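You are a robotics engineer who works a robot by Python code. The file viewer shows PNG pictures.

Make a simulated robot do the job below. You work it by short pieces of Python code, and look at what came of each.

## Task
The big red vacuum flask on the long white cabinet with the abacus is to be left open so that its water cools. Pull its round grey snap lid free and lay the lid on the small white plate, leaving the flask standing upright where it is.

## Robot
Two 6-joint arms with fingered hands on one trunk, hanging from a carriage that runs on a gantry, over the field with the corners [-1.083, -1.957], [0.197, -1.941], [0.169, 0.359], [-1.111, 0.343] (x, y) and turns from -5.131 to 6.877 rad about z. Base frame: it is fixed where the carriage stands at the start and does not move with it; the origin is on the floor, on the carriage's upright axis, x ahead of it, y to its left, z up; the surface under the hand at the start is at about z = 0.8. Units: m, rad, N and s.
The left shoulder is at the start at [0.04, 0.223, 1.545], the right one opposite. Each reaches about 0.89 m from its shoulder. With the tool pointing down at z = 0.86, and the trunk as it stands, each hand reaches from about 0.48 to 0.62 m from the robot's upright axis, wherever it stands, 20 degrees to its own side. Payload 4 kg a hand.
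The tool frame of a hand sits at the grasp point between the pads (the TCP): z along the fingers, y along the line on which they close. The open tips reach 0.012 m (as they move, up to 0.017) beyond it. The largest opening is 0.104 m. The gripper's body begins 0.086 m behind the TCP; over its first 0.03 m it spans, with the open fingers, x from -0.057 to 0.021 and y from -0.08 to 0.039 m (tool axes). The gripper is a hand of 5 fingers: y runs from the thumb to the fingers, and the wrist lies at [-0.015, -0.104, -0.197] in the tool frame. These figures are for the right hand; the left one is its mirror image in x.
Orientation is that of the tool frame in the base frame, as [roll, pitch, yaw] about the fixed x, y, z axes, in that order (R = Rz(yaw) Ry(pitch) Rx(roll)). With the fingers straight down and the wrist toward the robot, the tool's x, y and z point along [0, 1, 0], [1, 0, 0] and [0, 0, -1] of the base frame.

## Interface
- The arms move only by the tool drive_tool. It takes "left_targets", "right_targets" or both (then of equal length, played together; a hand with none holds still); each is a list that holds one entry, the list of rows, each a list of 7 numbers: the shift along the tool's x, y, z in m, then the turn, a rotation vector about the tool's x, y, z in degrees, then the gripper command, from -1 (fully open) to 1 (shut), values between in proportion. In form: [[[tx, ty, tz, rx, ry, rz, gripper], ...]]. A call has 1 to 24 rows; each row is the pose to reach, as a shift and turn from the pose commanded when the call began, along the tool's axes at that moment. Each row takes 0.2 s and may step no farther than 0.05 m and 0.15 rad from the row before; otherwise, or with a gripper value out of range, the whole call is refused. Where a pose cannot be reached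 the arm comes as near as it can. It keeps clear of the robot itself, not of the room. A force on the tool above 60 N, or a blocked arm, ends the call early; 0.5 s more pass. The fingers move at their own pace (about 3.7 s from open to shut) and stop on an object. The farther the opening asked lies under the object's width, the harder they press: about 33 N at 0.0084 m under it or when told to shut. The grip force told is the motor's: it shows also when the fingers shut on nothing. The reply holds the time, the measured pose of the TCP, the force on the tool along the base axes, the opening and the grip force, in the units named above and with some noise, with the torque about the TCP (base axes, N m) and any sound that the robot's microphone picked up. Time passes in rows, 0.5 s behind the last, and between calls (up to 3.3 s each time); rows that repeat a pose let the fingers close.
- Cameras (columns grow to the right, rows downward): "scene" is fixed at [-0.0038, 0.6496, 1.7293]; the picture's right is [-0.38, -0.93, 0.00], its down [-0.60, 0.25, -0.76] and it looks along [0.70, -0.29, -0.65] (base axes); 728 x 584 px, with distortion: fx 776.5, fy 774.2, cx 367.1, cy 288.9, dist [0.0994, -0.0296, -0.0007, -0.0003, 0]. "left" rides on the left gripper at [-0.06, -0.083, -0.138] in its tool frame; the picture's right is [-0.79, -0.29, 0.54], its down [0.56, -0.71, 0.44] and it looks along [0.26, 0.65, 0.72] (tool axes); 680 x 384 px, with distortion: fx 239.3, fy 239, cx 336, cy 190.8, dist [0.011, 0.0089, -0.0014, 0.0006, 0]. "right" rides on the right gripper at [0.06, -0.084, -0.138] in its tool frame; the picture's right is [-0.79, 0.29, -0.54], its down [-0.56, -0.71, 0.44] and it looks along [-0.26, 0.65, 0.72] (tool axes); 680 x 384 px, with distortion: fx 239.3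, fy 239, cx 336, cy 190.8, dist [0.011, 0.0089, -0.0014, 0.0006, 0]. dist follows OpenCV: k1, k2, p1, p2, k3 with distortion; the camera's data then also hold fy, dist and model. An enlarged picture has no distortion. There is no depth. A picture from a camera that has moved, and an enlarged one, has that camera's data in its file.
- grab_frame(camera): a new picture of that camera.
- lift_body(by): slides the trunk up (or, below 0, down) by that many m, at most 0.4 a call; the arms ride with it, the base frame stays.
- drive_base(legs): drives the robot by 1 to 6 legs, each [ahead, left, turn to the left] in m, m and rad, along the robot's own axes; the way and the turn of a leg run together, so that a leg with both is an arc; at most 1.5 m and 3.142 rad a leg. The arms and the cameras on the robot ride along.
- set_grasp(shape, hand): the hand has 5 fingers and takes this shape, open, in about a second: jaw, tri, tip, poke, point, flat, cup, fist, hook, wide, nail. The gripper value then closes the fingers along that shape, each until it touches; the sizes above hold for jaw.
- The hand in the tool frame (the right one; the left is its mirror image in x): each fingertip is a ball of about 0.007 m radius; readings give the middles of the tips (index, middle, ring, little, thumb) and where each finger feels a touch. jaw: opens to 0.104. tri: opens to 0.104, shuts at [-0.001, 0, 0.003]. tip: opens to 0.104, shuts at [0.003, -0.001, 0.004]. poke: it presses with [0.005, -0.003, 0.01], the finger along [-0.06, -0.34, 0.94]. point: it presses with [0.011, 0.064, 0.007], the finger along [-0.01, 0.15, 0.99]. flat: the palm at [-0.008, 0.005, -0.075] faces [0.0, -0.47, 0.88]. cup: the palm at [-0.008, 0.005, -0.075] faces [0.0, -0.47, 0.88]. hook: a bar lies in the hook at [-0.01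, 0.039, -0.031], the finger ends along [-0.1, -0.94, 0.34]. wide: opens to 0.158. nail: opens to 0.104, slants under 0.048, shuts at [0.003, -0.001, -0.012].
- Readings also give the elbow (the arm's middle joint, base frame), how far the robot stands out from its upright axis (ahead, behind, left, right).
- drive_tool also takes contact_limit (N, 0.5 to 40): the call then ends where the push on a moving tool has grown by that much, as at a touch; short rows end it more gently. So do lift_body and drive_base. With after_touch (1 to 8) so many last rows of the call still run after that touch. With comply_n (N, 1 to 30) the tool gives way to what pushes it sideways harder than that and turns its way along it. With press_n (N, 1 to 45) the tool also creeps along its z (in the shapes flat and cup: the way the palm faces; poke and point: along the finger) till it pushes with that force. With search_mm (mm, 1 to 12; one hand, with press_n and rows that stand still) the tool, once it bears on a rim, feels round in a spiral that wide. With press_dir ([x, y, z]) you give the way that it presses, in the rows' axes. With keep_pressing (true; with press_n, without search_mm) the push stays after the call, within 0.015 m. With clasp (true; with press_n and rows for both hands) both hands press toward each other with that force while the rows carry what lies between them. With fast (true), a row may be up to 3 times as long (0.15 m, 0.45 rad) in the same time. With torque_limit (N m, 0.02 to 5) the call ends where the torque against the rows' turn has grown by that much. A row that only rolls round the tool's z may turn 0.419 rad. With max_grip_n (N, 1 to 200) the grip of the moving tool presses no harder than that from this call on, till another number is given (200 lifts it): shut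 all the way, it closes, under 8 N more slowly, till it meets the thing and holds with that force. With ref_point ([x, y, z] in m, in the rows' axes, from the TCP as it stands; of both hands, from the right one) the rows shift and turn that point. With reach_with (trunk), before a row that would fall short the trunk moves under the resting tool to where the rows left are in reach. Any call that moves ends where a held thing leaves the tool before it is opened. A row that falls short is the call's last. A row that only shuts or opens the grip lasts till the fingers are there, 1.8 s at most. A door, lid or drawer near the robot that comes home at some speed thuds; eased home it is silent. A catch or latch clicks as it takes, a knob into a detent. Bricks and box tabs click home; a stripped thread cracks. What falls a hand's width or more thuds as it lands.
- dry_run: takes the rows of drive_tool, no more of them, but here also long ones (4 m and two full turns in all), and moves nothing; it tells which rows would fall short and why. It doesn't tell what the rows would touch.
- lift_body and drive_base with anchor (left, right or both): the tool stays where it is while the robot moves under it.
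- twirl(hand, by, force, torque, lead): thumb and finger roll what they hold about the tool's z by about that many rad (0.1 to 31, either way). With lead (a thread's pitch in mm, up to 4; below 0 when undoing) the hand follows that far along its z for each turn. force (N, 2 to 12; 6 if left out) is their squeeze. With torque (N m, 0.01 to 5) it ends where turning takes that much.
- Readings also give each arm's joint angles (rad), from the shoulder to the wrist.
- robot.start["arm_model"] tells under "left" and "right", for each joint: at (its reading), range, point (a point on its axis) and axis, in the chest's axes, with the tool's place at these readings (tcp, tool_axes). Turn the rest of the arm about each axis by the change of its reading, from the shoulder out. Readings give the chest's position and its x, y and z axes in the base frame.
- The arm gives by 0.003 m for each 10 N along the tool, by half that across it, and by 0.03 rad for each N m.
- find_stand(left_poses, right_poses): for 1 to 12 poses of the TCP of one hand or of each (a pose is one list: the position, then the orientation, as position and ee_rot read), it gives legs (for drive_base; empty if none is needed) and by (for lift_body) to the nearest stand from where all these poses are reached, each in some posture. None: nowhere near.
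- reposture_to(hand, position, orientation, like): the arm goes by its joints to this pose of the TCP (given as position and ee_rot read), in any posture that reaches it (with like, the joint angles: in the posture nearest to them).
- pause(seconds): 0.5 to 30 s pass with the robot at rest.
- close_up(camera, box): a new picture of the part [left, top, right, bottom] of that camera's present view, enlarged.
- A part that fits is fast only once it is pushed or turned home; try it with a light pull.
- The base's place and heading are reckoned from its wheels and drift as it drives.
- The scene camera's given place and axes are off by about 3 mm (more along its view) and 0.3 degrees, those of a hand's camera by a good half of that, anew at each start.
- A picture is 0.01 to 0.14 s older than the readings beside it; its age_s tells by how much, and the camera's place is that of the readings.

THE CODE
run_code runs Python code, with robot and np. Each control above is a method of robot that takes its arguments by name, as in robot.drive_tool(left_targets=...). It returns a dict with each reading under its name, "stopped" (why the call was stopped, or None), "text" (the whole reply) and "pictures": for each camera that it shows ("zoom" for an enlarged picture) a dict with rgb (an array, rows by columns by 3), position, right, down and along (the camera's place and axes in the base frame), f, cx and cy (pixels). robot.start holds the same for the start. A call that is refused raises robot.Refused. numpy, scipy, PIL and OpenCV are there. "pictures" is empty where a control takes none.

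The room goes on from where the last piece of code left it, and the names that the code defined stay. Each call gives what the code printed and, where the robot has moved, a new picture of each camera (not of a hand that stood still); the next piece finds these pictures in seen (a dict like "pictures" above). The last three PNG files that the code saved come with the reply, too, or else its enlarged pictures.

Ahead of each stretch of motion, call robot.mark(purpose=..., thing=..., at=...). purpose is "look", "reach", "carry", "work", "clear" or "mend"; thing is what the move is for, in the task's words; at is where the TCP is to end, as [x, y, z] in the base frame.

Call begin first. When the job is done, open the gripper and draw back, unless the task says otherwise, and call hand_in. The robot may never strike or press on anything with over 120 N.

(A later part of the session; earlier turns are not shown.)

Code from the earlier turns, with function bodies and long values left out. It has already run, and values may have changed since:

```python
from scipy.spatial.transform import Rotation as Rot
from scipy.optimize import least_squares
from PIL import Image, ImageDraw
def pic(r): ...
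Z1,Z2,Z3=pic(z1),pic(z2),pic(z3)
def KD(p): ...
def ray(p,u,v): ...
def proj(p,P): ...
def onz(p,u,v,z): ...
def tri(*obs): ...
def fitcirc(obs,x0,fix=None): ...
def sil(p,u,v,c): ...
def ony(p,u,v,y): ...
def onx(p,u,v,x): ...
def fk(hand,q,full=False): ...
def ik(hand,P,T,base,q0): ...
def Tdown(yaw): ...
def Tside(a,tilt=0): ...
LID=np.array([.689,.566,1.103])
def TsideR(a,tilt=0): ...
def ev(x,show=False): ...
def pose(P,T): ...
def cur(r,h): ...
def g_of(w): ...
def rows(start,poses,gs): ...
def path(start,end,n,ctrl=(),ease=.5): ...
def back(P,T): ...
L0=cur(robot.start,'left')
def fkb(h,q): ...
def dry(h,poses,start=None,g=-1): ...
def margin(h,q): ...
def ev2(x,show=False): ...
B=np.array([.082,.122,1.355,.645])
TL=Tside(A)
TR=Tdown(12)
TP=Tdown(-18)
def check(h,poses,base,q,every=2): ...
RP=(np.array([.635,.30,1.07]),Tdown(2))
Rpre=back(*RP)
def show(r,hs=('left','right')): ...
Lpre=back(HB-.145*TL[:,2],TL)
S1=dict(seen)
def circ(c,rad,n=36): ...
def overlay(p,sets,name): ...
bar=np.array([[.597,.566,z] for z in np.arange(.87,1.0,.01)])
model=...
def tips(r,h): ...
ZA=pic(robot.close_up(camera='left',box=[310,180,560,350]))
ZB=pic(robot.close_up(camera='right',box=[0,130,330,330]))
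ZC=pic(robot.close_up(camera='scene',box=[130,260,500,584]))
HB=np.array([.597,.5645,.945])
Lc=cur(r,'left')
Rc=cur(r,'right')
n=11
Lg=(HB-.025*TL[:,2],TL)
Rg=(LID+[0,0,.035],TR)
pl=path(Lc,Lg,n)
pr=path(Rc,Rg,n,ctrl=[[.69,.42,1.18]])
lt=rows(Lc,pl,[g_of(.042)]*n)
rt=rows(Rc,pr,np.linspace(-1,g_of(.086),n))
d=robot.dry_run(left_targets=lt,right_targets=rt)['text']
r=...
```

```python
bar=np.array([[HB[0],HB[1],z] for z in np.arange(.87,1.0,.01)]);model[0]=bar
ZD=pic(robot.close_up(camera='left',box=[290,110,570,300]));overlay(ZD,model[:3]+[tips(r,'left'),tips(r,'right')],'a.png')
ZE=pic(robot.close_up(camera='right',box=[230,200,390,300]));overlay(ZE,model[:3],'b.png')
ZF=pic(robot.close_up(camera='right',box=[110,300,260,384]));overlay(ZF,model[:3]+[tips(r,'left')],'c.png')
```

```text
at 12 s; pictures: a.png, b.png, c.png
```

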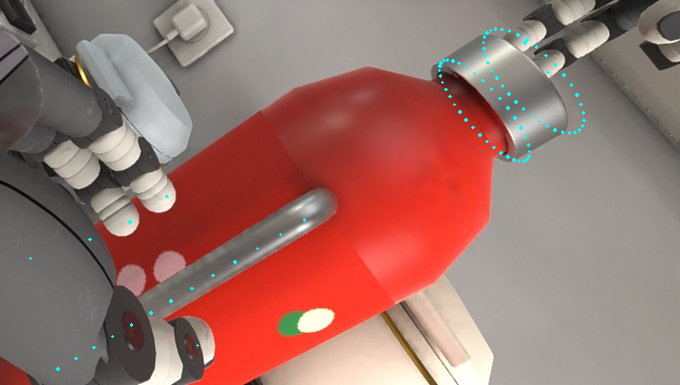

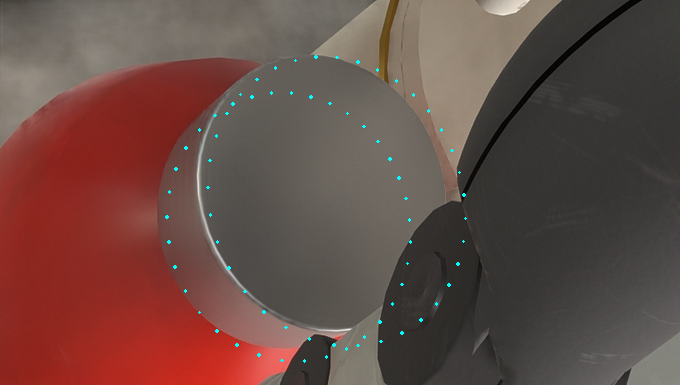

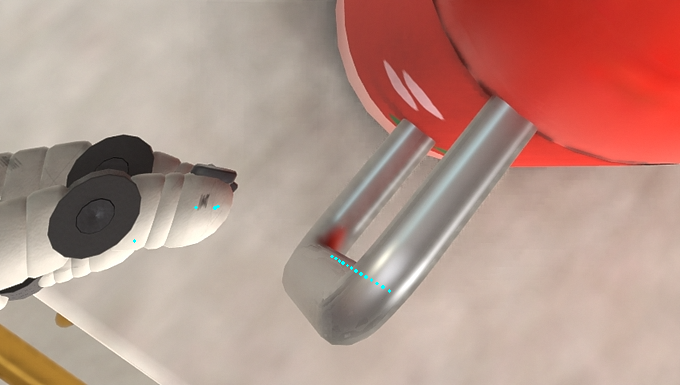

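```python
def sd(p,u,v,c):
    o,d=ray(p,u,v);d2=d[:2]/np.linalg.norm(d[:2]);w=c-o[:2];return d2[0]*w[1]-d2[1]*w[0]
edges=[(ZF,287,295),(ZF,320,331),(ZF,335,251),(ZF,354,262),(ZD,200,255),(ZD,260,221),(ZD,200,292),(ZD,290,243),(ZA,250,234),(ZA,330,190),(ZA,250,263),(ZA,330,223),(Z1,391,450),(Z1,414,450)]
s=least_squares(lambda x:[abs(sd(p,u,v,x[:2]))-x[2] for p,u,v in edges],[.592,.567,.007]);print(s.x,(s.fun*1000).round(1),[round(sd(p,u,v,s.x[:2])*1000,1) for p,u,v in edges])
print('lid top',fitcirc([(ZE,[(199,175),(310,55),(410,103),(444,180),(330,330),(240,285),(225,97)]),(ZD,[(482,37),(569,121)])],[.689,.567,1.105,.03]))
print('lid bot',fitcirc([(ZE,[(158,215),(180,140),(190,305),(270,348)]),(ZD,[(433,67),(517,156),(485,88)])],[.689,.567,1.082,.03]))
```

```text
[0.5918 0.5664 0.0059] [ 0.2 -0.3  0.3  0.2  1.  -0.  -1.4  0.  -0.6 -0.1  0.4  1.  -0.5 -0.1] [np.float64(6.2), np.float64(5.6), np.float64(-6.2), np.float64(-6.1), np.float64(-6.9), np.float64(-5.9), np.float64(4.5), np.float64(5.9), np.float64(-5.3), np.float64(-5.8), np.float64(6.3), np.float64(6.9), np.float64(-5.4), np.float64(5.8)]
lid top (array([0.6878, 0.5699, 1.1069, 0.0283]), np.float64(0.21363411399466584))
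lid bot (array([0.689 , 0.569 , 1.081 , 0.0292]), np.float64(0.2676351095981067))
at 12 s; pictures: none, as the robot has not moved
```

```python
HB=np.array([.592,.5665,.945]);LID=np.array([.688,.5692,1.096])
Lc=cur(r,'left');Rc=cur(r,'right');n=5
pl=path(Lc,(HB,TL),n);pr=path(Rc,(LID,TR),n)
pl+=[pl[-1]]*2;pr+=[pr[-1]]*2
gl=list(np.linspace(g_of(.042),g_of(.032),n))+[1,1];gr=list(np.linspace(g_of(.086),g_of(.076),n))+[1,1]
robot.mark(purpose='reach',thing='grey snap lid and the handle of the red vacuum flask',at=list(map(float,LID)))
r=robot.drive_tool(left_targets=rows(Lc,pl,gl),right_targets=rows(Rc,pr,gr));print(r['text'])
```

```text
time: 16.1
left_position: [0.589, 0.568, 0.9459]
left_ee_rot: [1.862, 1.561, 1.389]
left_contact_force: [-2.2, 0.8, 1.9]
left_mean force: [-1.71, 0.16, 1.21]
left_moment: [0.09, -0.04, 0.02]
left_opening: 0.0043
left_gripper_force: 32.8
left_shape: jaw
left_fingertips: [[-0.006, 0.0078, 0.003], [0.0103, 0.0093, 0.0033], [0.0263, 0.0069, 0.0003], [0.044, 0.0052, -0.0124], [0.0008, -0.0113, 0.0021]]
left_touch: [[-0.0067, 0.0038, 0.0038], [0.0097, 0.0037, 0.005], [0.0255, 0.0031, 0.003], -, [0.0003, -0.0069, 0.0036]]
left_joint angles: [0.37, -0.066, 0.0, 1.124, 1.674, -0.457, -0.188]
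left_elbow: [0.1176, 0.3999, 1.0463]
right_position: [0.6873, 0.5721, 1.0943]
right_ee_rot: [-3.141, -0.002, 1.783]
right_contact_force: [-0.1, 3.9, 0.7]
right_mean force: [-0.62, 2.42, 0.0]
right_moment: [0.03, 0.01, -0.04]
right_opening: 0.043
right_gripper_force: 32.9
right_shape: tri
right_fingertips: [[0.0078, 0.0307, 0.0038], [-0.01, 0.035, 0.004], [-0.0252, -0.0075, -0.0614], [-0.0421, -0.0099, -0.0673], [0.0004, -0.0302, 0.0032]]
right_touch: [[0.0074, 0.028, 0.004], [-0.0109, 0.0309, 0.004], -, -, [-0.0006, -0.0266, 0.0031]]
right_joint angles: [1.295, -0.298, 0.0, 0.438, 2.634, 1.253, -2.396]
right_elbow: [0.4467, 0.2479, 1.2983]
left joints allow a turn about the tool's z of: [0.0, 0.0]
right joints allow a turn about the tool's z of: [0.0, -0.349]
trunk travel left (down, up): [-0.528, 0.272]
robot x, y, heading: [0.0841, 0.1253, 0.654]
stands out: [0.813, 0.094, 0.282, 0.292]
chest position: [0.0837, 0.1248, 1.3548]
chest axes: [[0.7956, 0.6059, 0.0], [-0.6059, 0.7956, 0.0005], [0.0003, -0.0004, 1.0]]
at 16 s; pictures: scene, right, left
```

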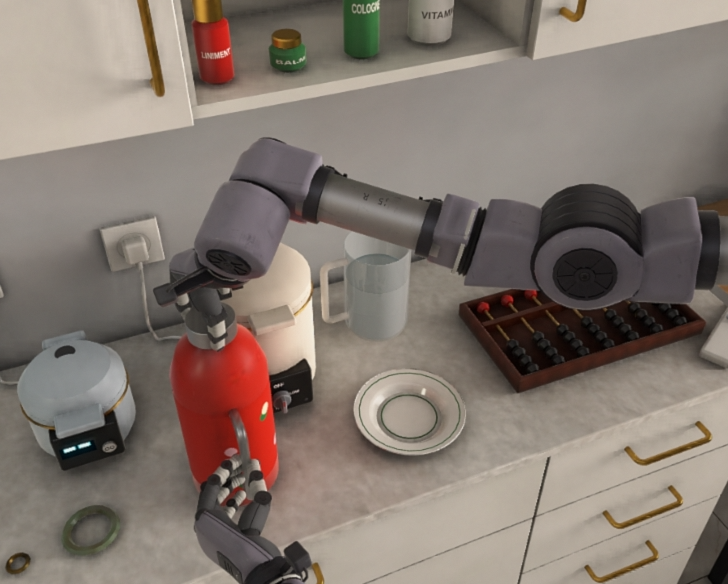

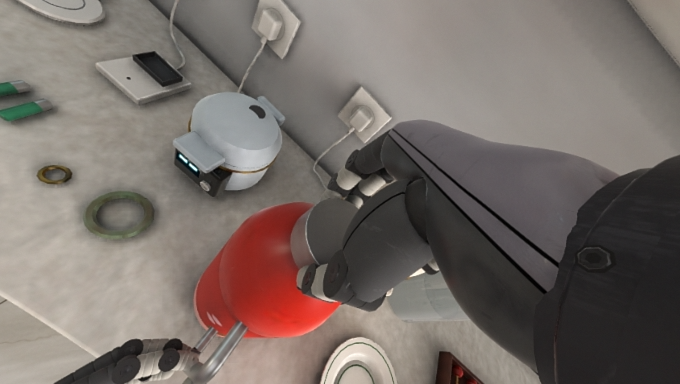

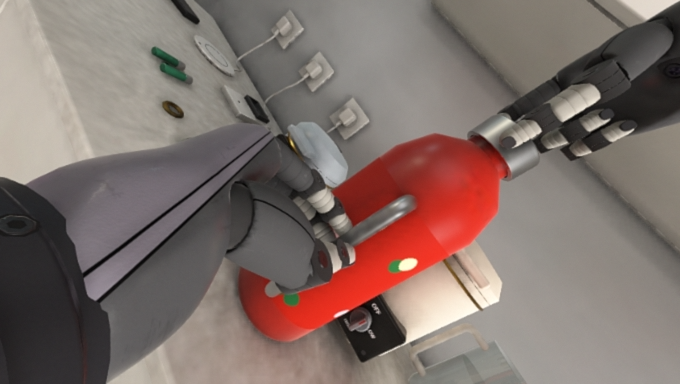

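```python
rg=r
ZG=pic(robot.close_up(camera='left',box=[440,85,590,200]))
ZH=pic(robot.close_up(camera='right',box=[250,160,450,320]))
ZI=pic(robot.close_up(camera='scene',box=[130,280,330,520]))
```

```text
at 16 s; pictures: 045_zoom.png, 046_zoom.png, 047_zoom.png
```

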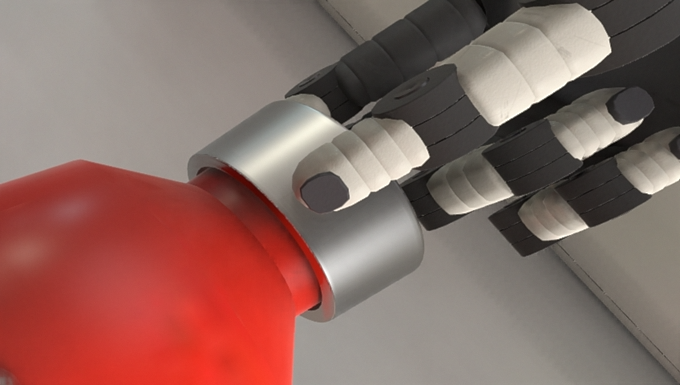

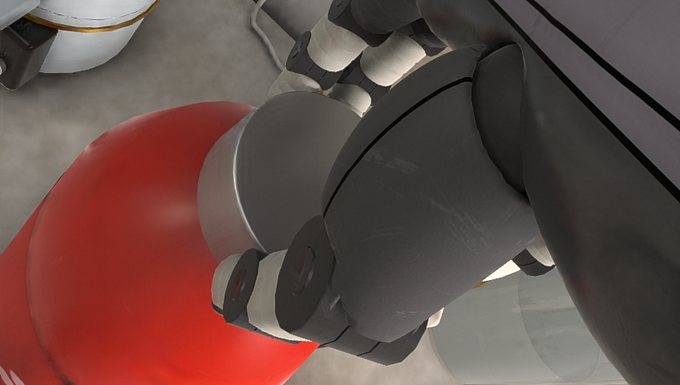

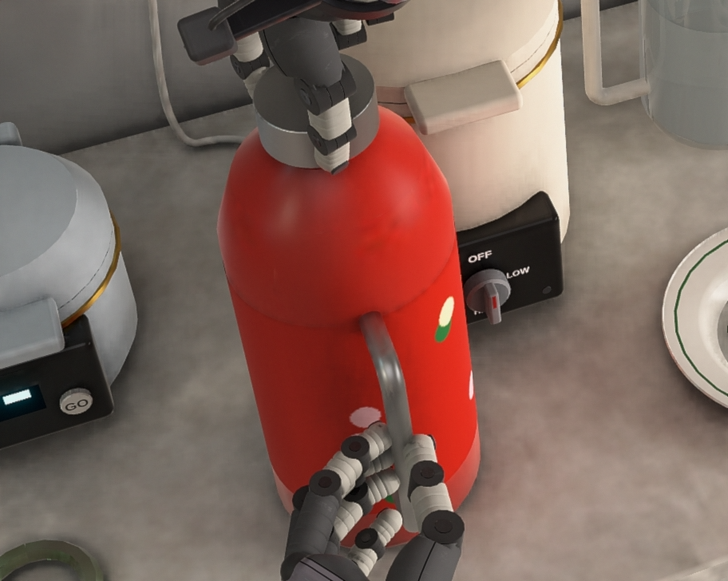

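```python
robot.mark(purpose='work',thing='round grey snap lid',at=list(map(float,LID+[0,0,.022])))
r=robot.drive_tool(right_targets=[[[0,0,-float(z),0,0,0,1] for z in np.linspace(.00275,.022,8)]]);print(r['text'])
ZG=pic(robot.close_up(camera='left',box=[440,85,590,200]))
ZI=pic(robot.close_up(camera='scene',box=[130,280,330,520]))
```

```text
time: 17.8
left_position: [0.5905, 0.5674, 0.9451]
left_ee_rot: [1.683, 1.566, 1.209]
left_contact_force: [0.3, 2.0, -0.6]
left_moment: [0.01, 0.0, -0.01]
left_opening: 0.0
left_gripper_force: 24.6
left_shape: jaw
left_fingertips: [[-0.0051, 0.0066, 0.0042], [0.011, 0.0053, 0.004], [0.0258, 0.0034, -0.0004], [0.044, 0.0052, -0.0124], [0.0004, -0.0015, 0.0018]]
left_joint angles: [0.372, -0.066, 0.0, 1.119, 1.677, -0.457, -0.19]
left_elbow: [0.1147, 0.4004, 1.0485]
right_position: [0.6883, 0.5702, 1.1144]
right_ee_rot: [-3.142, 0.0, 1.785]
right_contact_force: [0.3, 0.4, -0.9]
right_moment: [0.0, 0.01, -0.01]
right_opening: 0.0409
right_gripper_force: 33.2
right_shape: tri
right_fingertips: [[0.0079, 0.0279, 0.0042], [-0.01, 0.035, 0.004], [-0.0263, -0.005, -0.0654], [-0.042, -0.0069, -0.0711], [-0.0008, -0.0295, 0.0037]]
right_touch: [[0.0064, 0.0245, 0.0043], [-0.0094, 0.0316, 0.0044], -, -, [-0.0028, -0.0258, 0.0028]]
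right_joint angles: [1.297, -0.298, 0.0, 0.49, 2.642, 1.302, -2.428]
right_elbow: [0.4496, 0.2458, 1.2974]
right joints allow a turn about the tool's z of: [0.0, -0.349]
trunk travel left (down, up): [-0.528, 0.272]
robot x, y, heading: [0.0841, 0.1253, 0.654]
stands out: [0.813, 0.094, 0.282, 0.292]
chest position: [0.0839, 0.1247, 1.3548]
chest axes: [[0.7956, 0.6058, 0.0001], [-0.6058, 0.7956, 0.0003], [0.0001, -0.0003, 1.0]]
heard: pop
stopped in row 7 (left hand): the held thing left the tool; the commanded pose is now the measured one
at 18 s; pictures: scene, right, left, 049_zoom.png, 050_zoom.png
```

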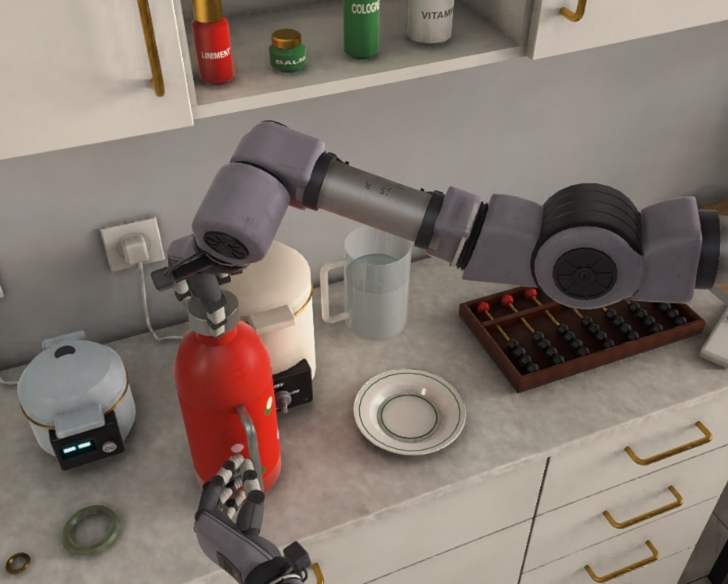

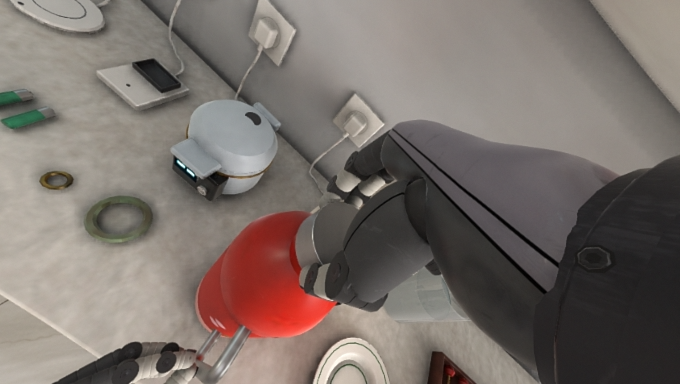

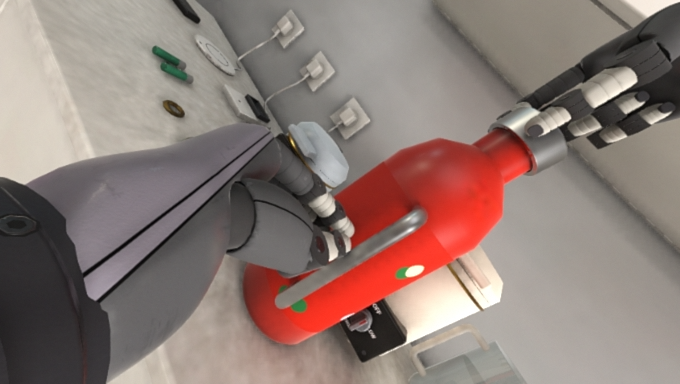

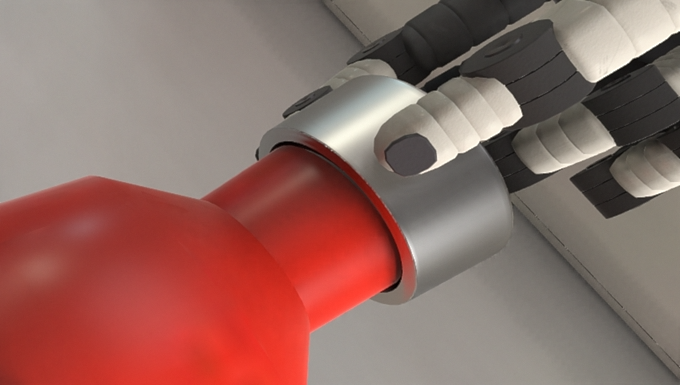

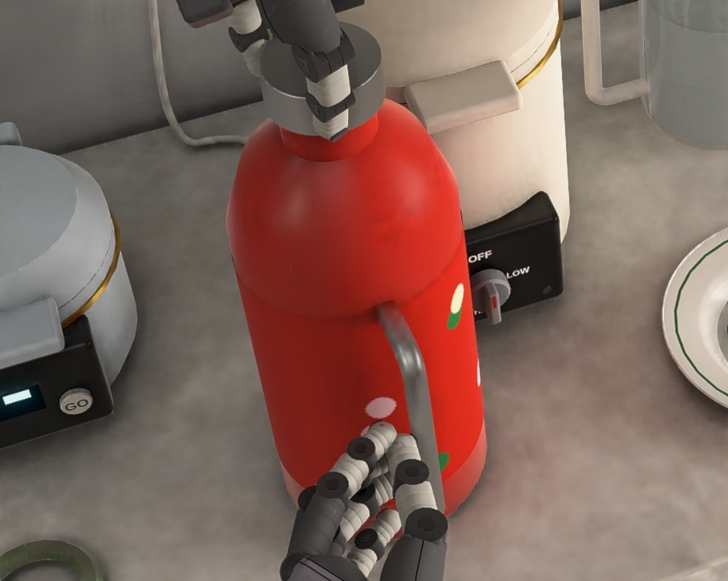

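```python
ZJ=pic(robot.close_up(camera='right',box=[250,160,450,320]))
ZK=pic(robot.close_up(camera='left',box=[220,90,600,360]))
c=np.array([.688,.565])
for u,v in [(227,215),(234,270),(259,380),(281,470),(461,215),(473,330),(485,425)]: print('S',sil(ZI,u,v,c))
P,T=cur(r,'right')
for dx,nm in((-.008,'a.png'),):
    C=P+T@[dx,.001,0]
    overlay(ZJ,[circ([C[0],C[1],1.126],.029),circ([C[0],C[1],1.101],.029)],nm)
overlay(ZK,[circ([.694,.563,z],.06) for z in(.805,1.0)],'b.png')
overlay(ZG,[circ([C[0],C[1],1.126],.029),circ([C[0],C[1],1.101],.029),tips(r,'right')],'c.png');print(C)
```

```text
S (array(0.0544), np.float64(1.0374412931504047))
S (array(0.0573), np.float64(0.9977170839921858))
S (array(0.0578), np.float64(0.9086901570748195))
S (array(0.0575), np.float64(0.8270678252873024))
S (array(-0.0618), np.float64(1.0065146588387135))
S (array(-0.061), np.float64(0.9140871887138856))
S (array(-0.0615), np.float64(0.8286455237532508))
[0.691  0.5626 1.1144]
at 18 s; pictures: a.png, b.png, c.png
```

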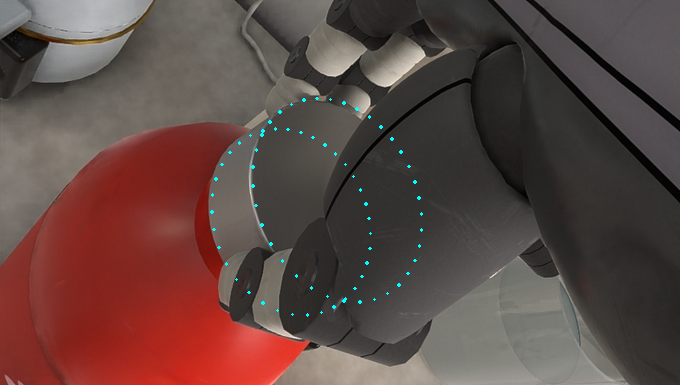

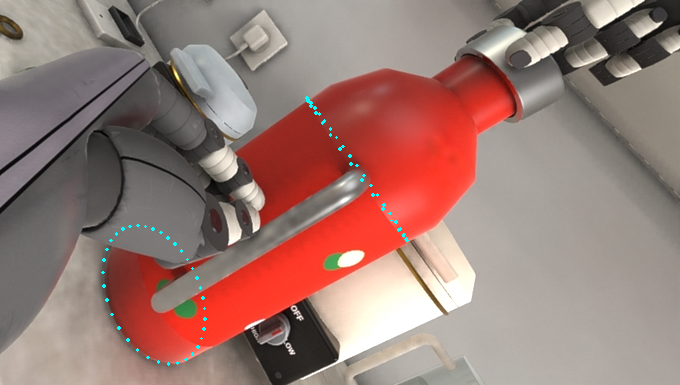

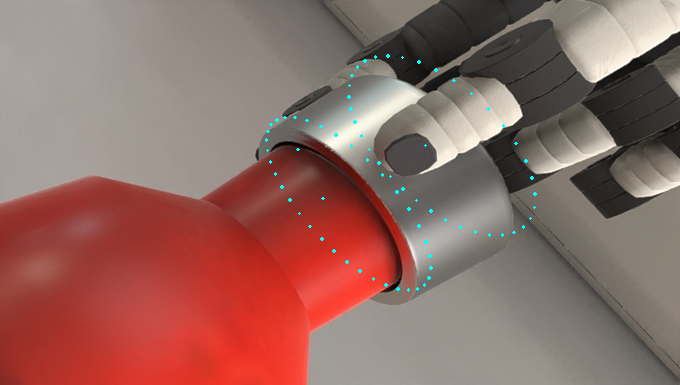

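```python
Lc=cur(r,'left');Rc=cur(r,'right');n=8
Lg=(Lc[0]-.11*TL[:,2],TL);Rg=(Rc[0]+[0,0,.032],Rc[1])
pl=path(Lc,Lg,n,ease=.8);pr=path(Rc,Rg,n,ease=.6)
gl=[1,1]+list(np.linspace(.8,.2,n-2))
robot.mark(purpose='carry',thing='round grey snap lid',at=list(map(float,Rg[0])))
r=robot.drive_tool(left_targets=rows(Lc,pl,gl),right_targets=rows(Rc,pr,[1]*n));show(r);print(r['right_fingertips'],r.get('heard'))
ZI=pic(robot.close_up(camera='scene',box=[130,260,330,520]))
```

```text
stopped None t 19.9 [0.0841, 0.1253, 0.654] [0.084, 0.1244, 1.3548]
left position=[0.4929, 0.6192, 0.9459] ee_rot=[2.349, 1.564, 1.875] contact_force=[0.7, 0.6, -0.2] moment=[-0.01, 0.0, -0.02] opening=0.0349 gripper_force=0.1 joint angles=[0.204, 0.133, 0.0, 1.351, 1.728, -0.51, -0.037]
right position=[0.6889, 0.5704, 1.1457] ee_rot=[-3.142, 0.0, 1.785] contact_force=[0.0, -0.4, -0.1] moment=[0.03, -0.03, 0.02] opening=0.041 gripper_force=33.0 joint angles=[1.333, -0.3, 0.0, 0.518, 2.658, 1.36, -2.45]
[[0.0079, 0.0279, 0.0042], [-0.01, 0.035, 0.004], [-0.0263, -0.005, -0.0654], [-0.042, -0.0069, -0.0711], [0.0003, -0.0286, 0.0028]] None
at 20 s; pictures: scene, right, left, 055_zoom.png
```

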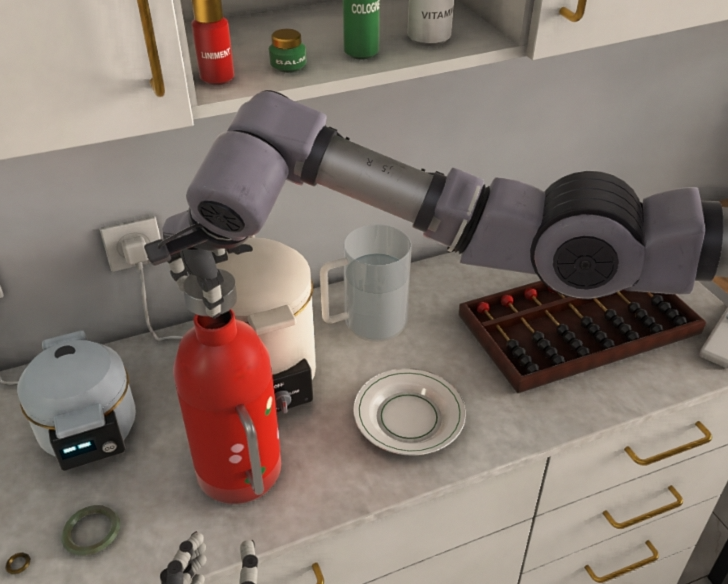

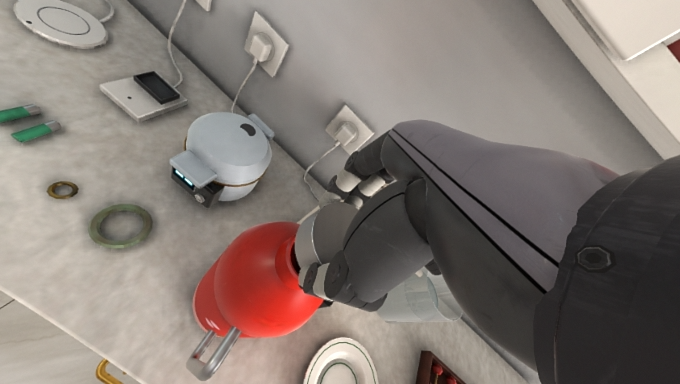

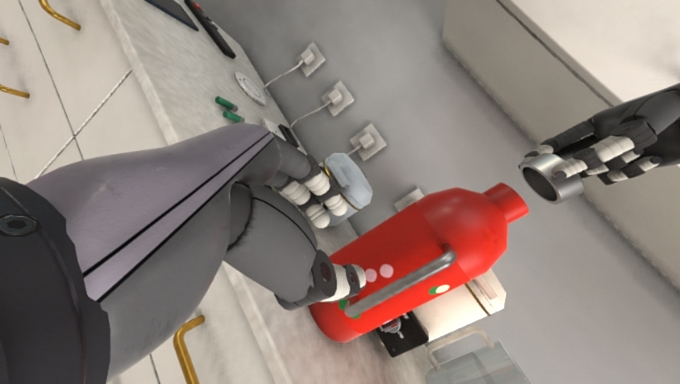

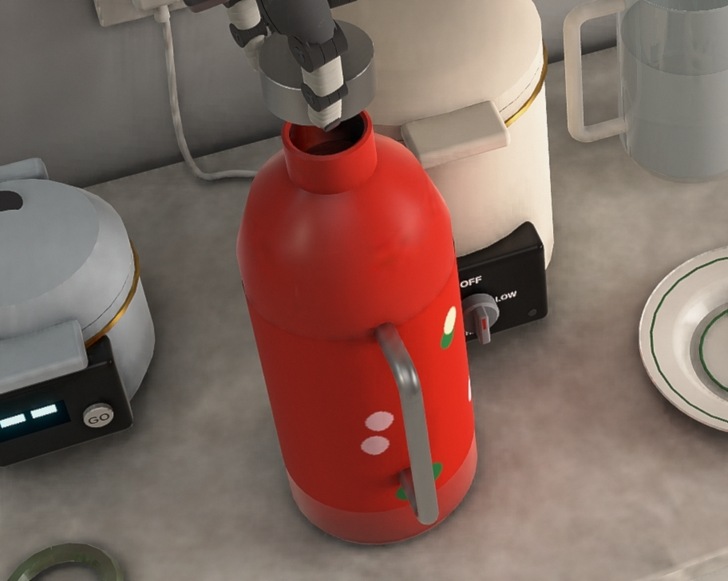

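```python
pc=onz(ZB,504.5,252,.8076);print(pc)
PL=np.array([pc[0],pc[1],.821])-TP@[-.008,.001,0]
Rc=cur(r,'right');n=17
pr=path(Rc,(PL+[0,0,.016],TP),n,ctrl=[[.70,.34,1.16],[PL[0],PL[1],1.06]],ease=.75)
rt=rows(Rc,pr,[1]*n)
d=robot.dry_run(right_targets=rt)['text'];print(d,np.linalg.norm(np.diff([p[0] for p in pr],axis=0),axis=1).round(3))
if d.startswith('every'):
    robot.mark(purpose='carry',thing='round grey snap lid',at=list(map(float,PL)))
    r=robot.drive_tool(right_targets=rt);show(r,['right']);print(r['right_fingertips'])
    ZL=pic(robot.close_up(camera='scene',box=[340,355,480,470]))
    ZM=pic(robot.close_up(camera='right',box=[200,130,460,350]))
```

```text
[0.6872 0.3    0.8076]
every row is in reach
right fingertips at the last pose, as now bent (base frame): [[0.718, 0.307, 0.833], [0.719, 0.287, 0.833], [0.677, 0.283, 0.903], [0.669, 0.269, 0.908], [0.662, 0.317, 0.834]] [0.023 0.029 0.031 0.032 0.031 0.03  0.03  0.031 0.032 0.034 0.035 0.035
 0.033 0.029 0.023 0.015]
stopped None t 23.8 [0.0841, 0.1253, 0.654] [0.084, 0.1244, 1.3548]
right position=[0.6899, 0.3073, 0.8385] ee_rot=[3.141, 0.003, 1.262] contact_force=[-0.3, -0.4, 0.8] moment=[0.01, -0.01, -0.02] opening=0.041 gripper_force=32.7 joint angles=[0.417, -0.058, 0.0, 1.292, 2.55, 1.349, -2.143]
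[[0.0079, 0.0279, 0.0042], [-0.01, 0.035, 0.004], [-0.0263, -0.005, -0.0654], [-0.042, -0.0069, -0.0711], [0.0003, -0.0286, 0.0028]]
at 24 s; pictures: scene, right, 059_zoom.png, 060_zoom.png
```

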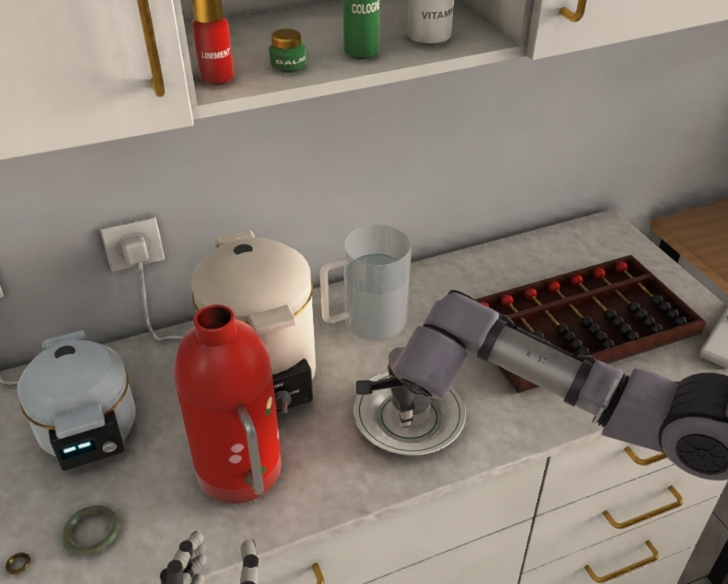

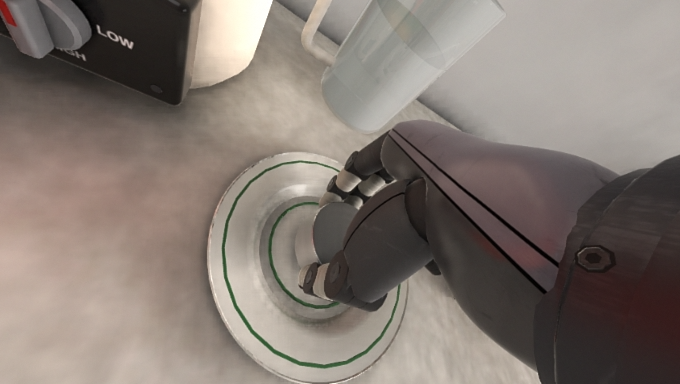

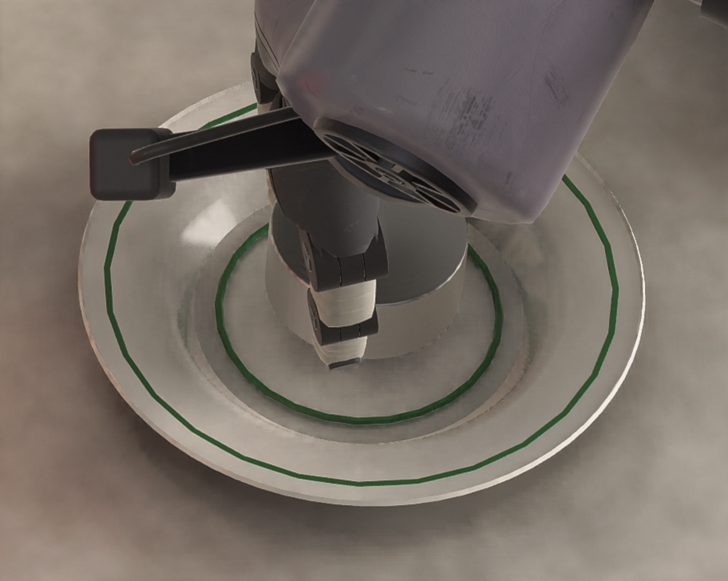

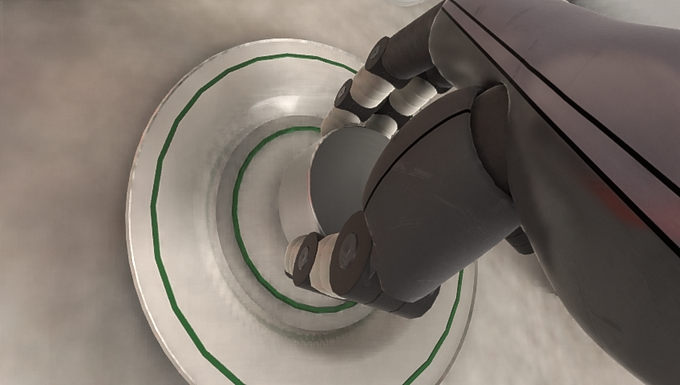

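```python
robot.mark(purpose='carry',thing='round grey snap lid',at=list(map(float,PL)))
zs=[.004,.008,.011]+list(np.arange(.013,.0265,.0015))
r=robot.drive_tool(right_targets=[[[0,0,float(z),0,0,0,1] for z in zs]],contact_limit=2.5);show(r,['right']);print(r['right_fingertips'],r.get('right_touch'))
ZL=pic(robot.close_up(camera='scene',box=[340,355,480,470]))
ZM=pic(robot.close_up(camera='right',box=[200,130,460,350]))
```

```text
stopped stopped in row 10 (right hand): the force on the tool changed by as much as was asked; the commanded pose now lies on the row's line, as far along as the tool got t 26.3 [0.0841, 0.1253, 0.654] [0.0841, 0.1244, 1.3548]
right position=[0.6898, 0.3075, 0.8199] ee_rot=[3.141, 0.003, 1.262] contact_force=[0.0, 0.6, 0.0] moment=[-0.02, -0.01, 0.03] opening=0.0408 gripper_force=32.7 joint angles=[0.428, -0.056, 0.0, 1.222, 2.543, 1.299, -2.108]
[[0.0079, 0.0279, 0.0042], [-0.011, 0.0339, 0.0031], [-0.0263, -0.005, -0.0654], [-0.042, -0.0069, -0.0711], [0.0014, -0.0297, 0.0026]] [[0.0059, 0.0243, 0.0039], [-0.0103, 0.0297, 0.003], None, None, [-0.0013, -0.025, 0.0027]]
at 26 s; pictures: scene, right, 063_zoom.png, 064_zoom.png
```

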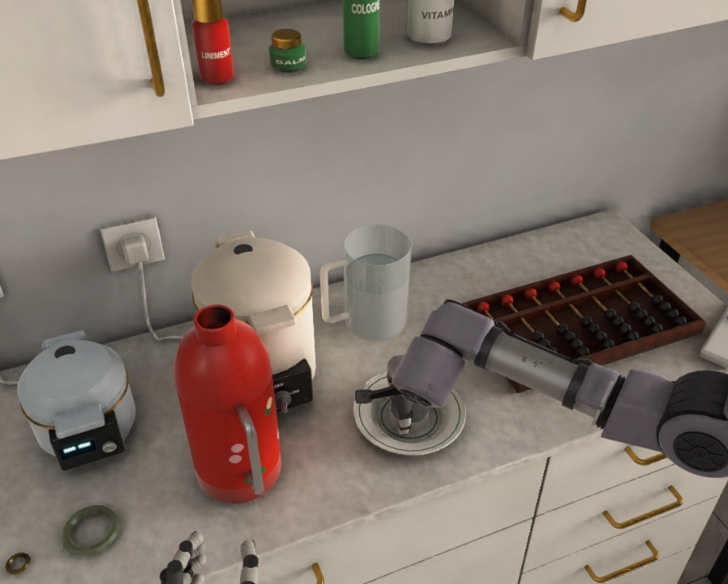

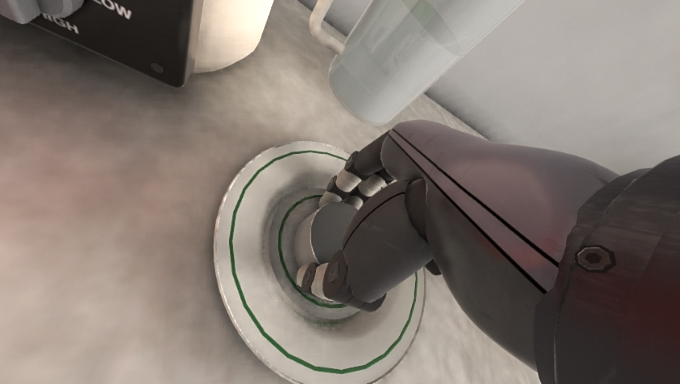

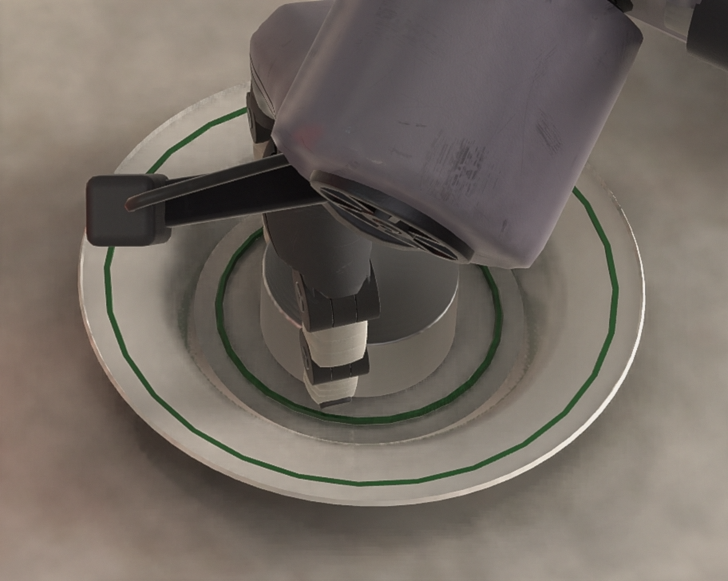

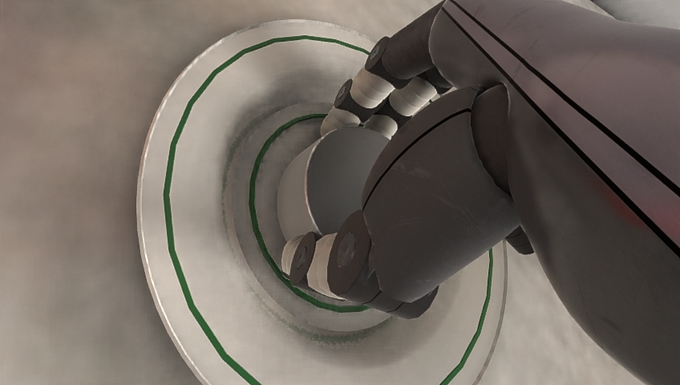

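```python
Rc=cur(r,'right');n=9
Rg=(Rc[0]+[-.04,-.05,.15],Rc[1])
pr=[Rc,Rc]+path(Rc,Rg,n,ctrl=[Rc[0]+[0,0,.05],Rc[0]+[0,0,.11]],ease=.8)
gr=[g_of(.058),g_of(.067),g_of(.067),g_of(.072)]+list(np.linspace(g_of(.08),-1,n-2))
robot.mark(purpose='clear',thing='round grey snap lid',at=list(map(float,Rg[0])))
r=robot.drive_tool(right_targets=rows(Rc,pr,gr));show(r)
ZL=pic(robot.close_up(camera='scene',box=[340,355,480,470]))
ZI=pic(robot.close_up(camera='scene',box=[130,280,330,520]))
```

```text
stopped None t 30.0 [0.0841, 0.1253, 0.654] [0.084, 0.1244, 1.3548]
left position=[0.493, 0.6191, 0.9459] ee_rot=[1.728, 1.565, 1.254] contact_force=[-0.1, 0.1, -0.4] moment=[-0.01, -0.03, 0.01] opening=0.0384 gripper_force=0.2 joint angles=[0.204, 0.133, 0.0, 1.351, 1.728, -0.51, -0.038]
right position=[0.6496, 0.2569, 0.968] ee_rot=[3.141, 0.001, 1.262] contact_force=[0.1, 0.4, 0.4] moment=[-0.01, 0.0, 0.03] opening=0.1023 gripper_force=0.1 joint angles=[0.3, -0.035, 0.0, 1.894, 2.58, 1.754, -2.41]
at 30 s; pictures: scene, right, 067_zoom.png, 068_zoom.png
```

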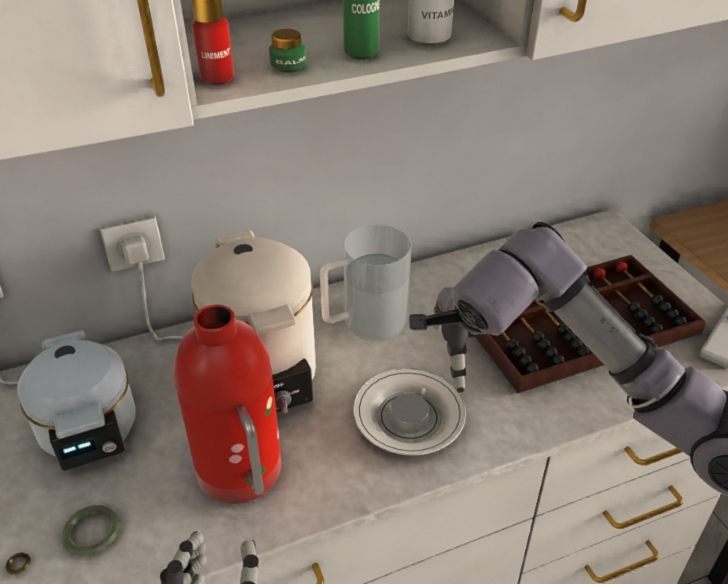

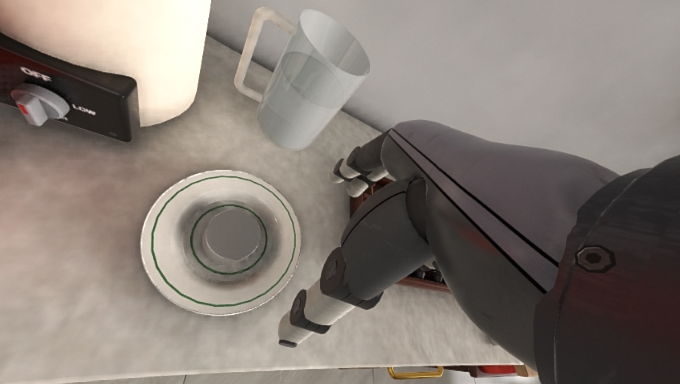

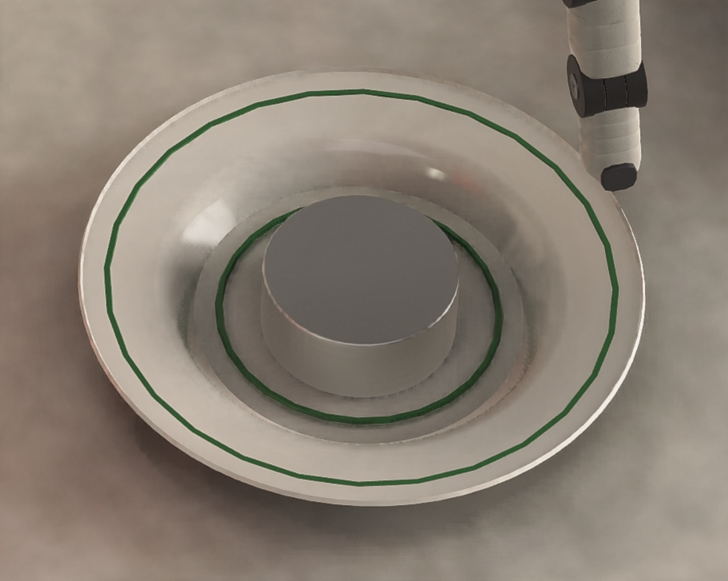

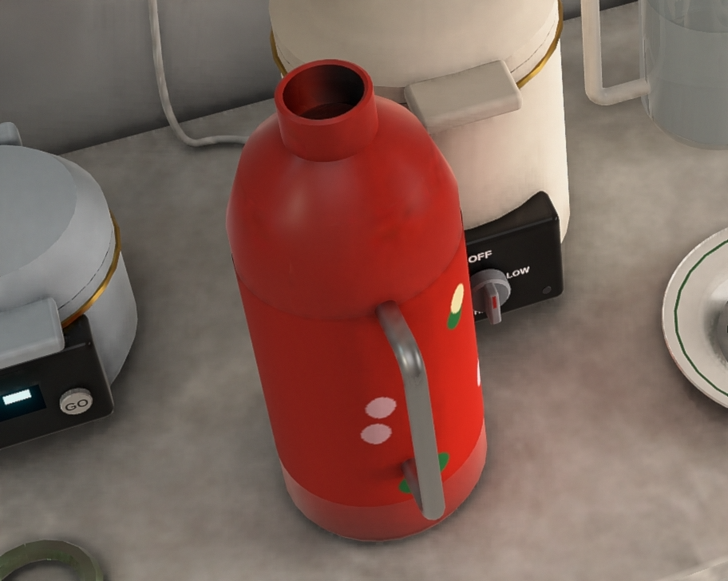

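```python
def basec(p,pts):
    P=np.array([onz(p,u,v,.805) for u,v in pts]);return least_squares(lambda x:np.linalg.norm(P[:,:2]-x,axis=1)-.06,[.69,.56]).x
c0=basec(Z1,[(283,503),(320,537),(370,548),(420,538),(460,510),(478,475)]);c1=basec(ZI,[(290,496),(327,530),(378,541),(425,532),(468,503),(485,467)])
h0=onz(Z1,371,322,1.002)[:2]-c0;h1=onz(ZI,387,312,1.002)[:2]-c1
print('shift',c1-c0,np.linalg.norm(c1-c0),'turn',np.degrees(np.arctan2(-h1[1],-h1[0])-np.arctan2(-h0[1],-h0[0])))
```

```text
shift [ 0.0028 -0.005 ] 0.0057273258990195265 turn 3.595261628950014
at 30 s; pictures: none, as the robot has not moved
```

Request:
hand_in()

```text
Handed in.
```

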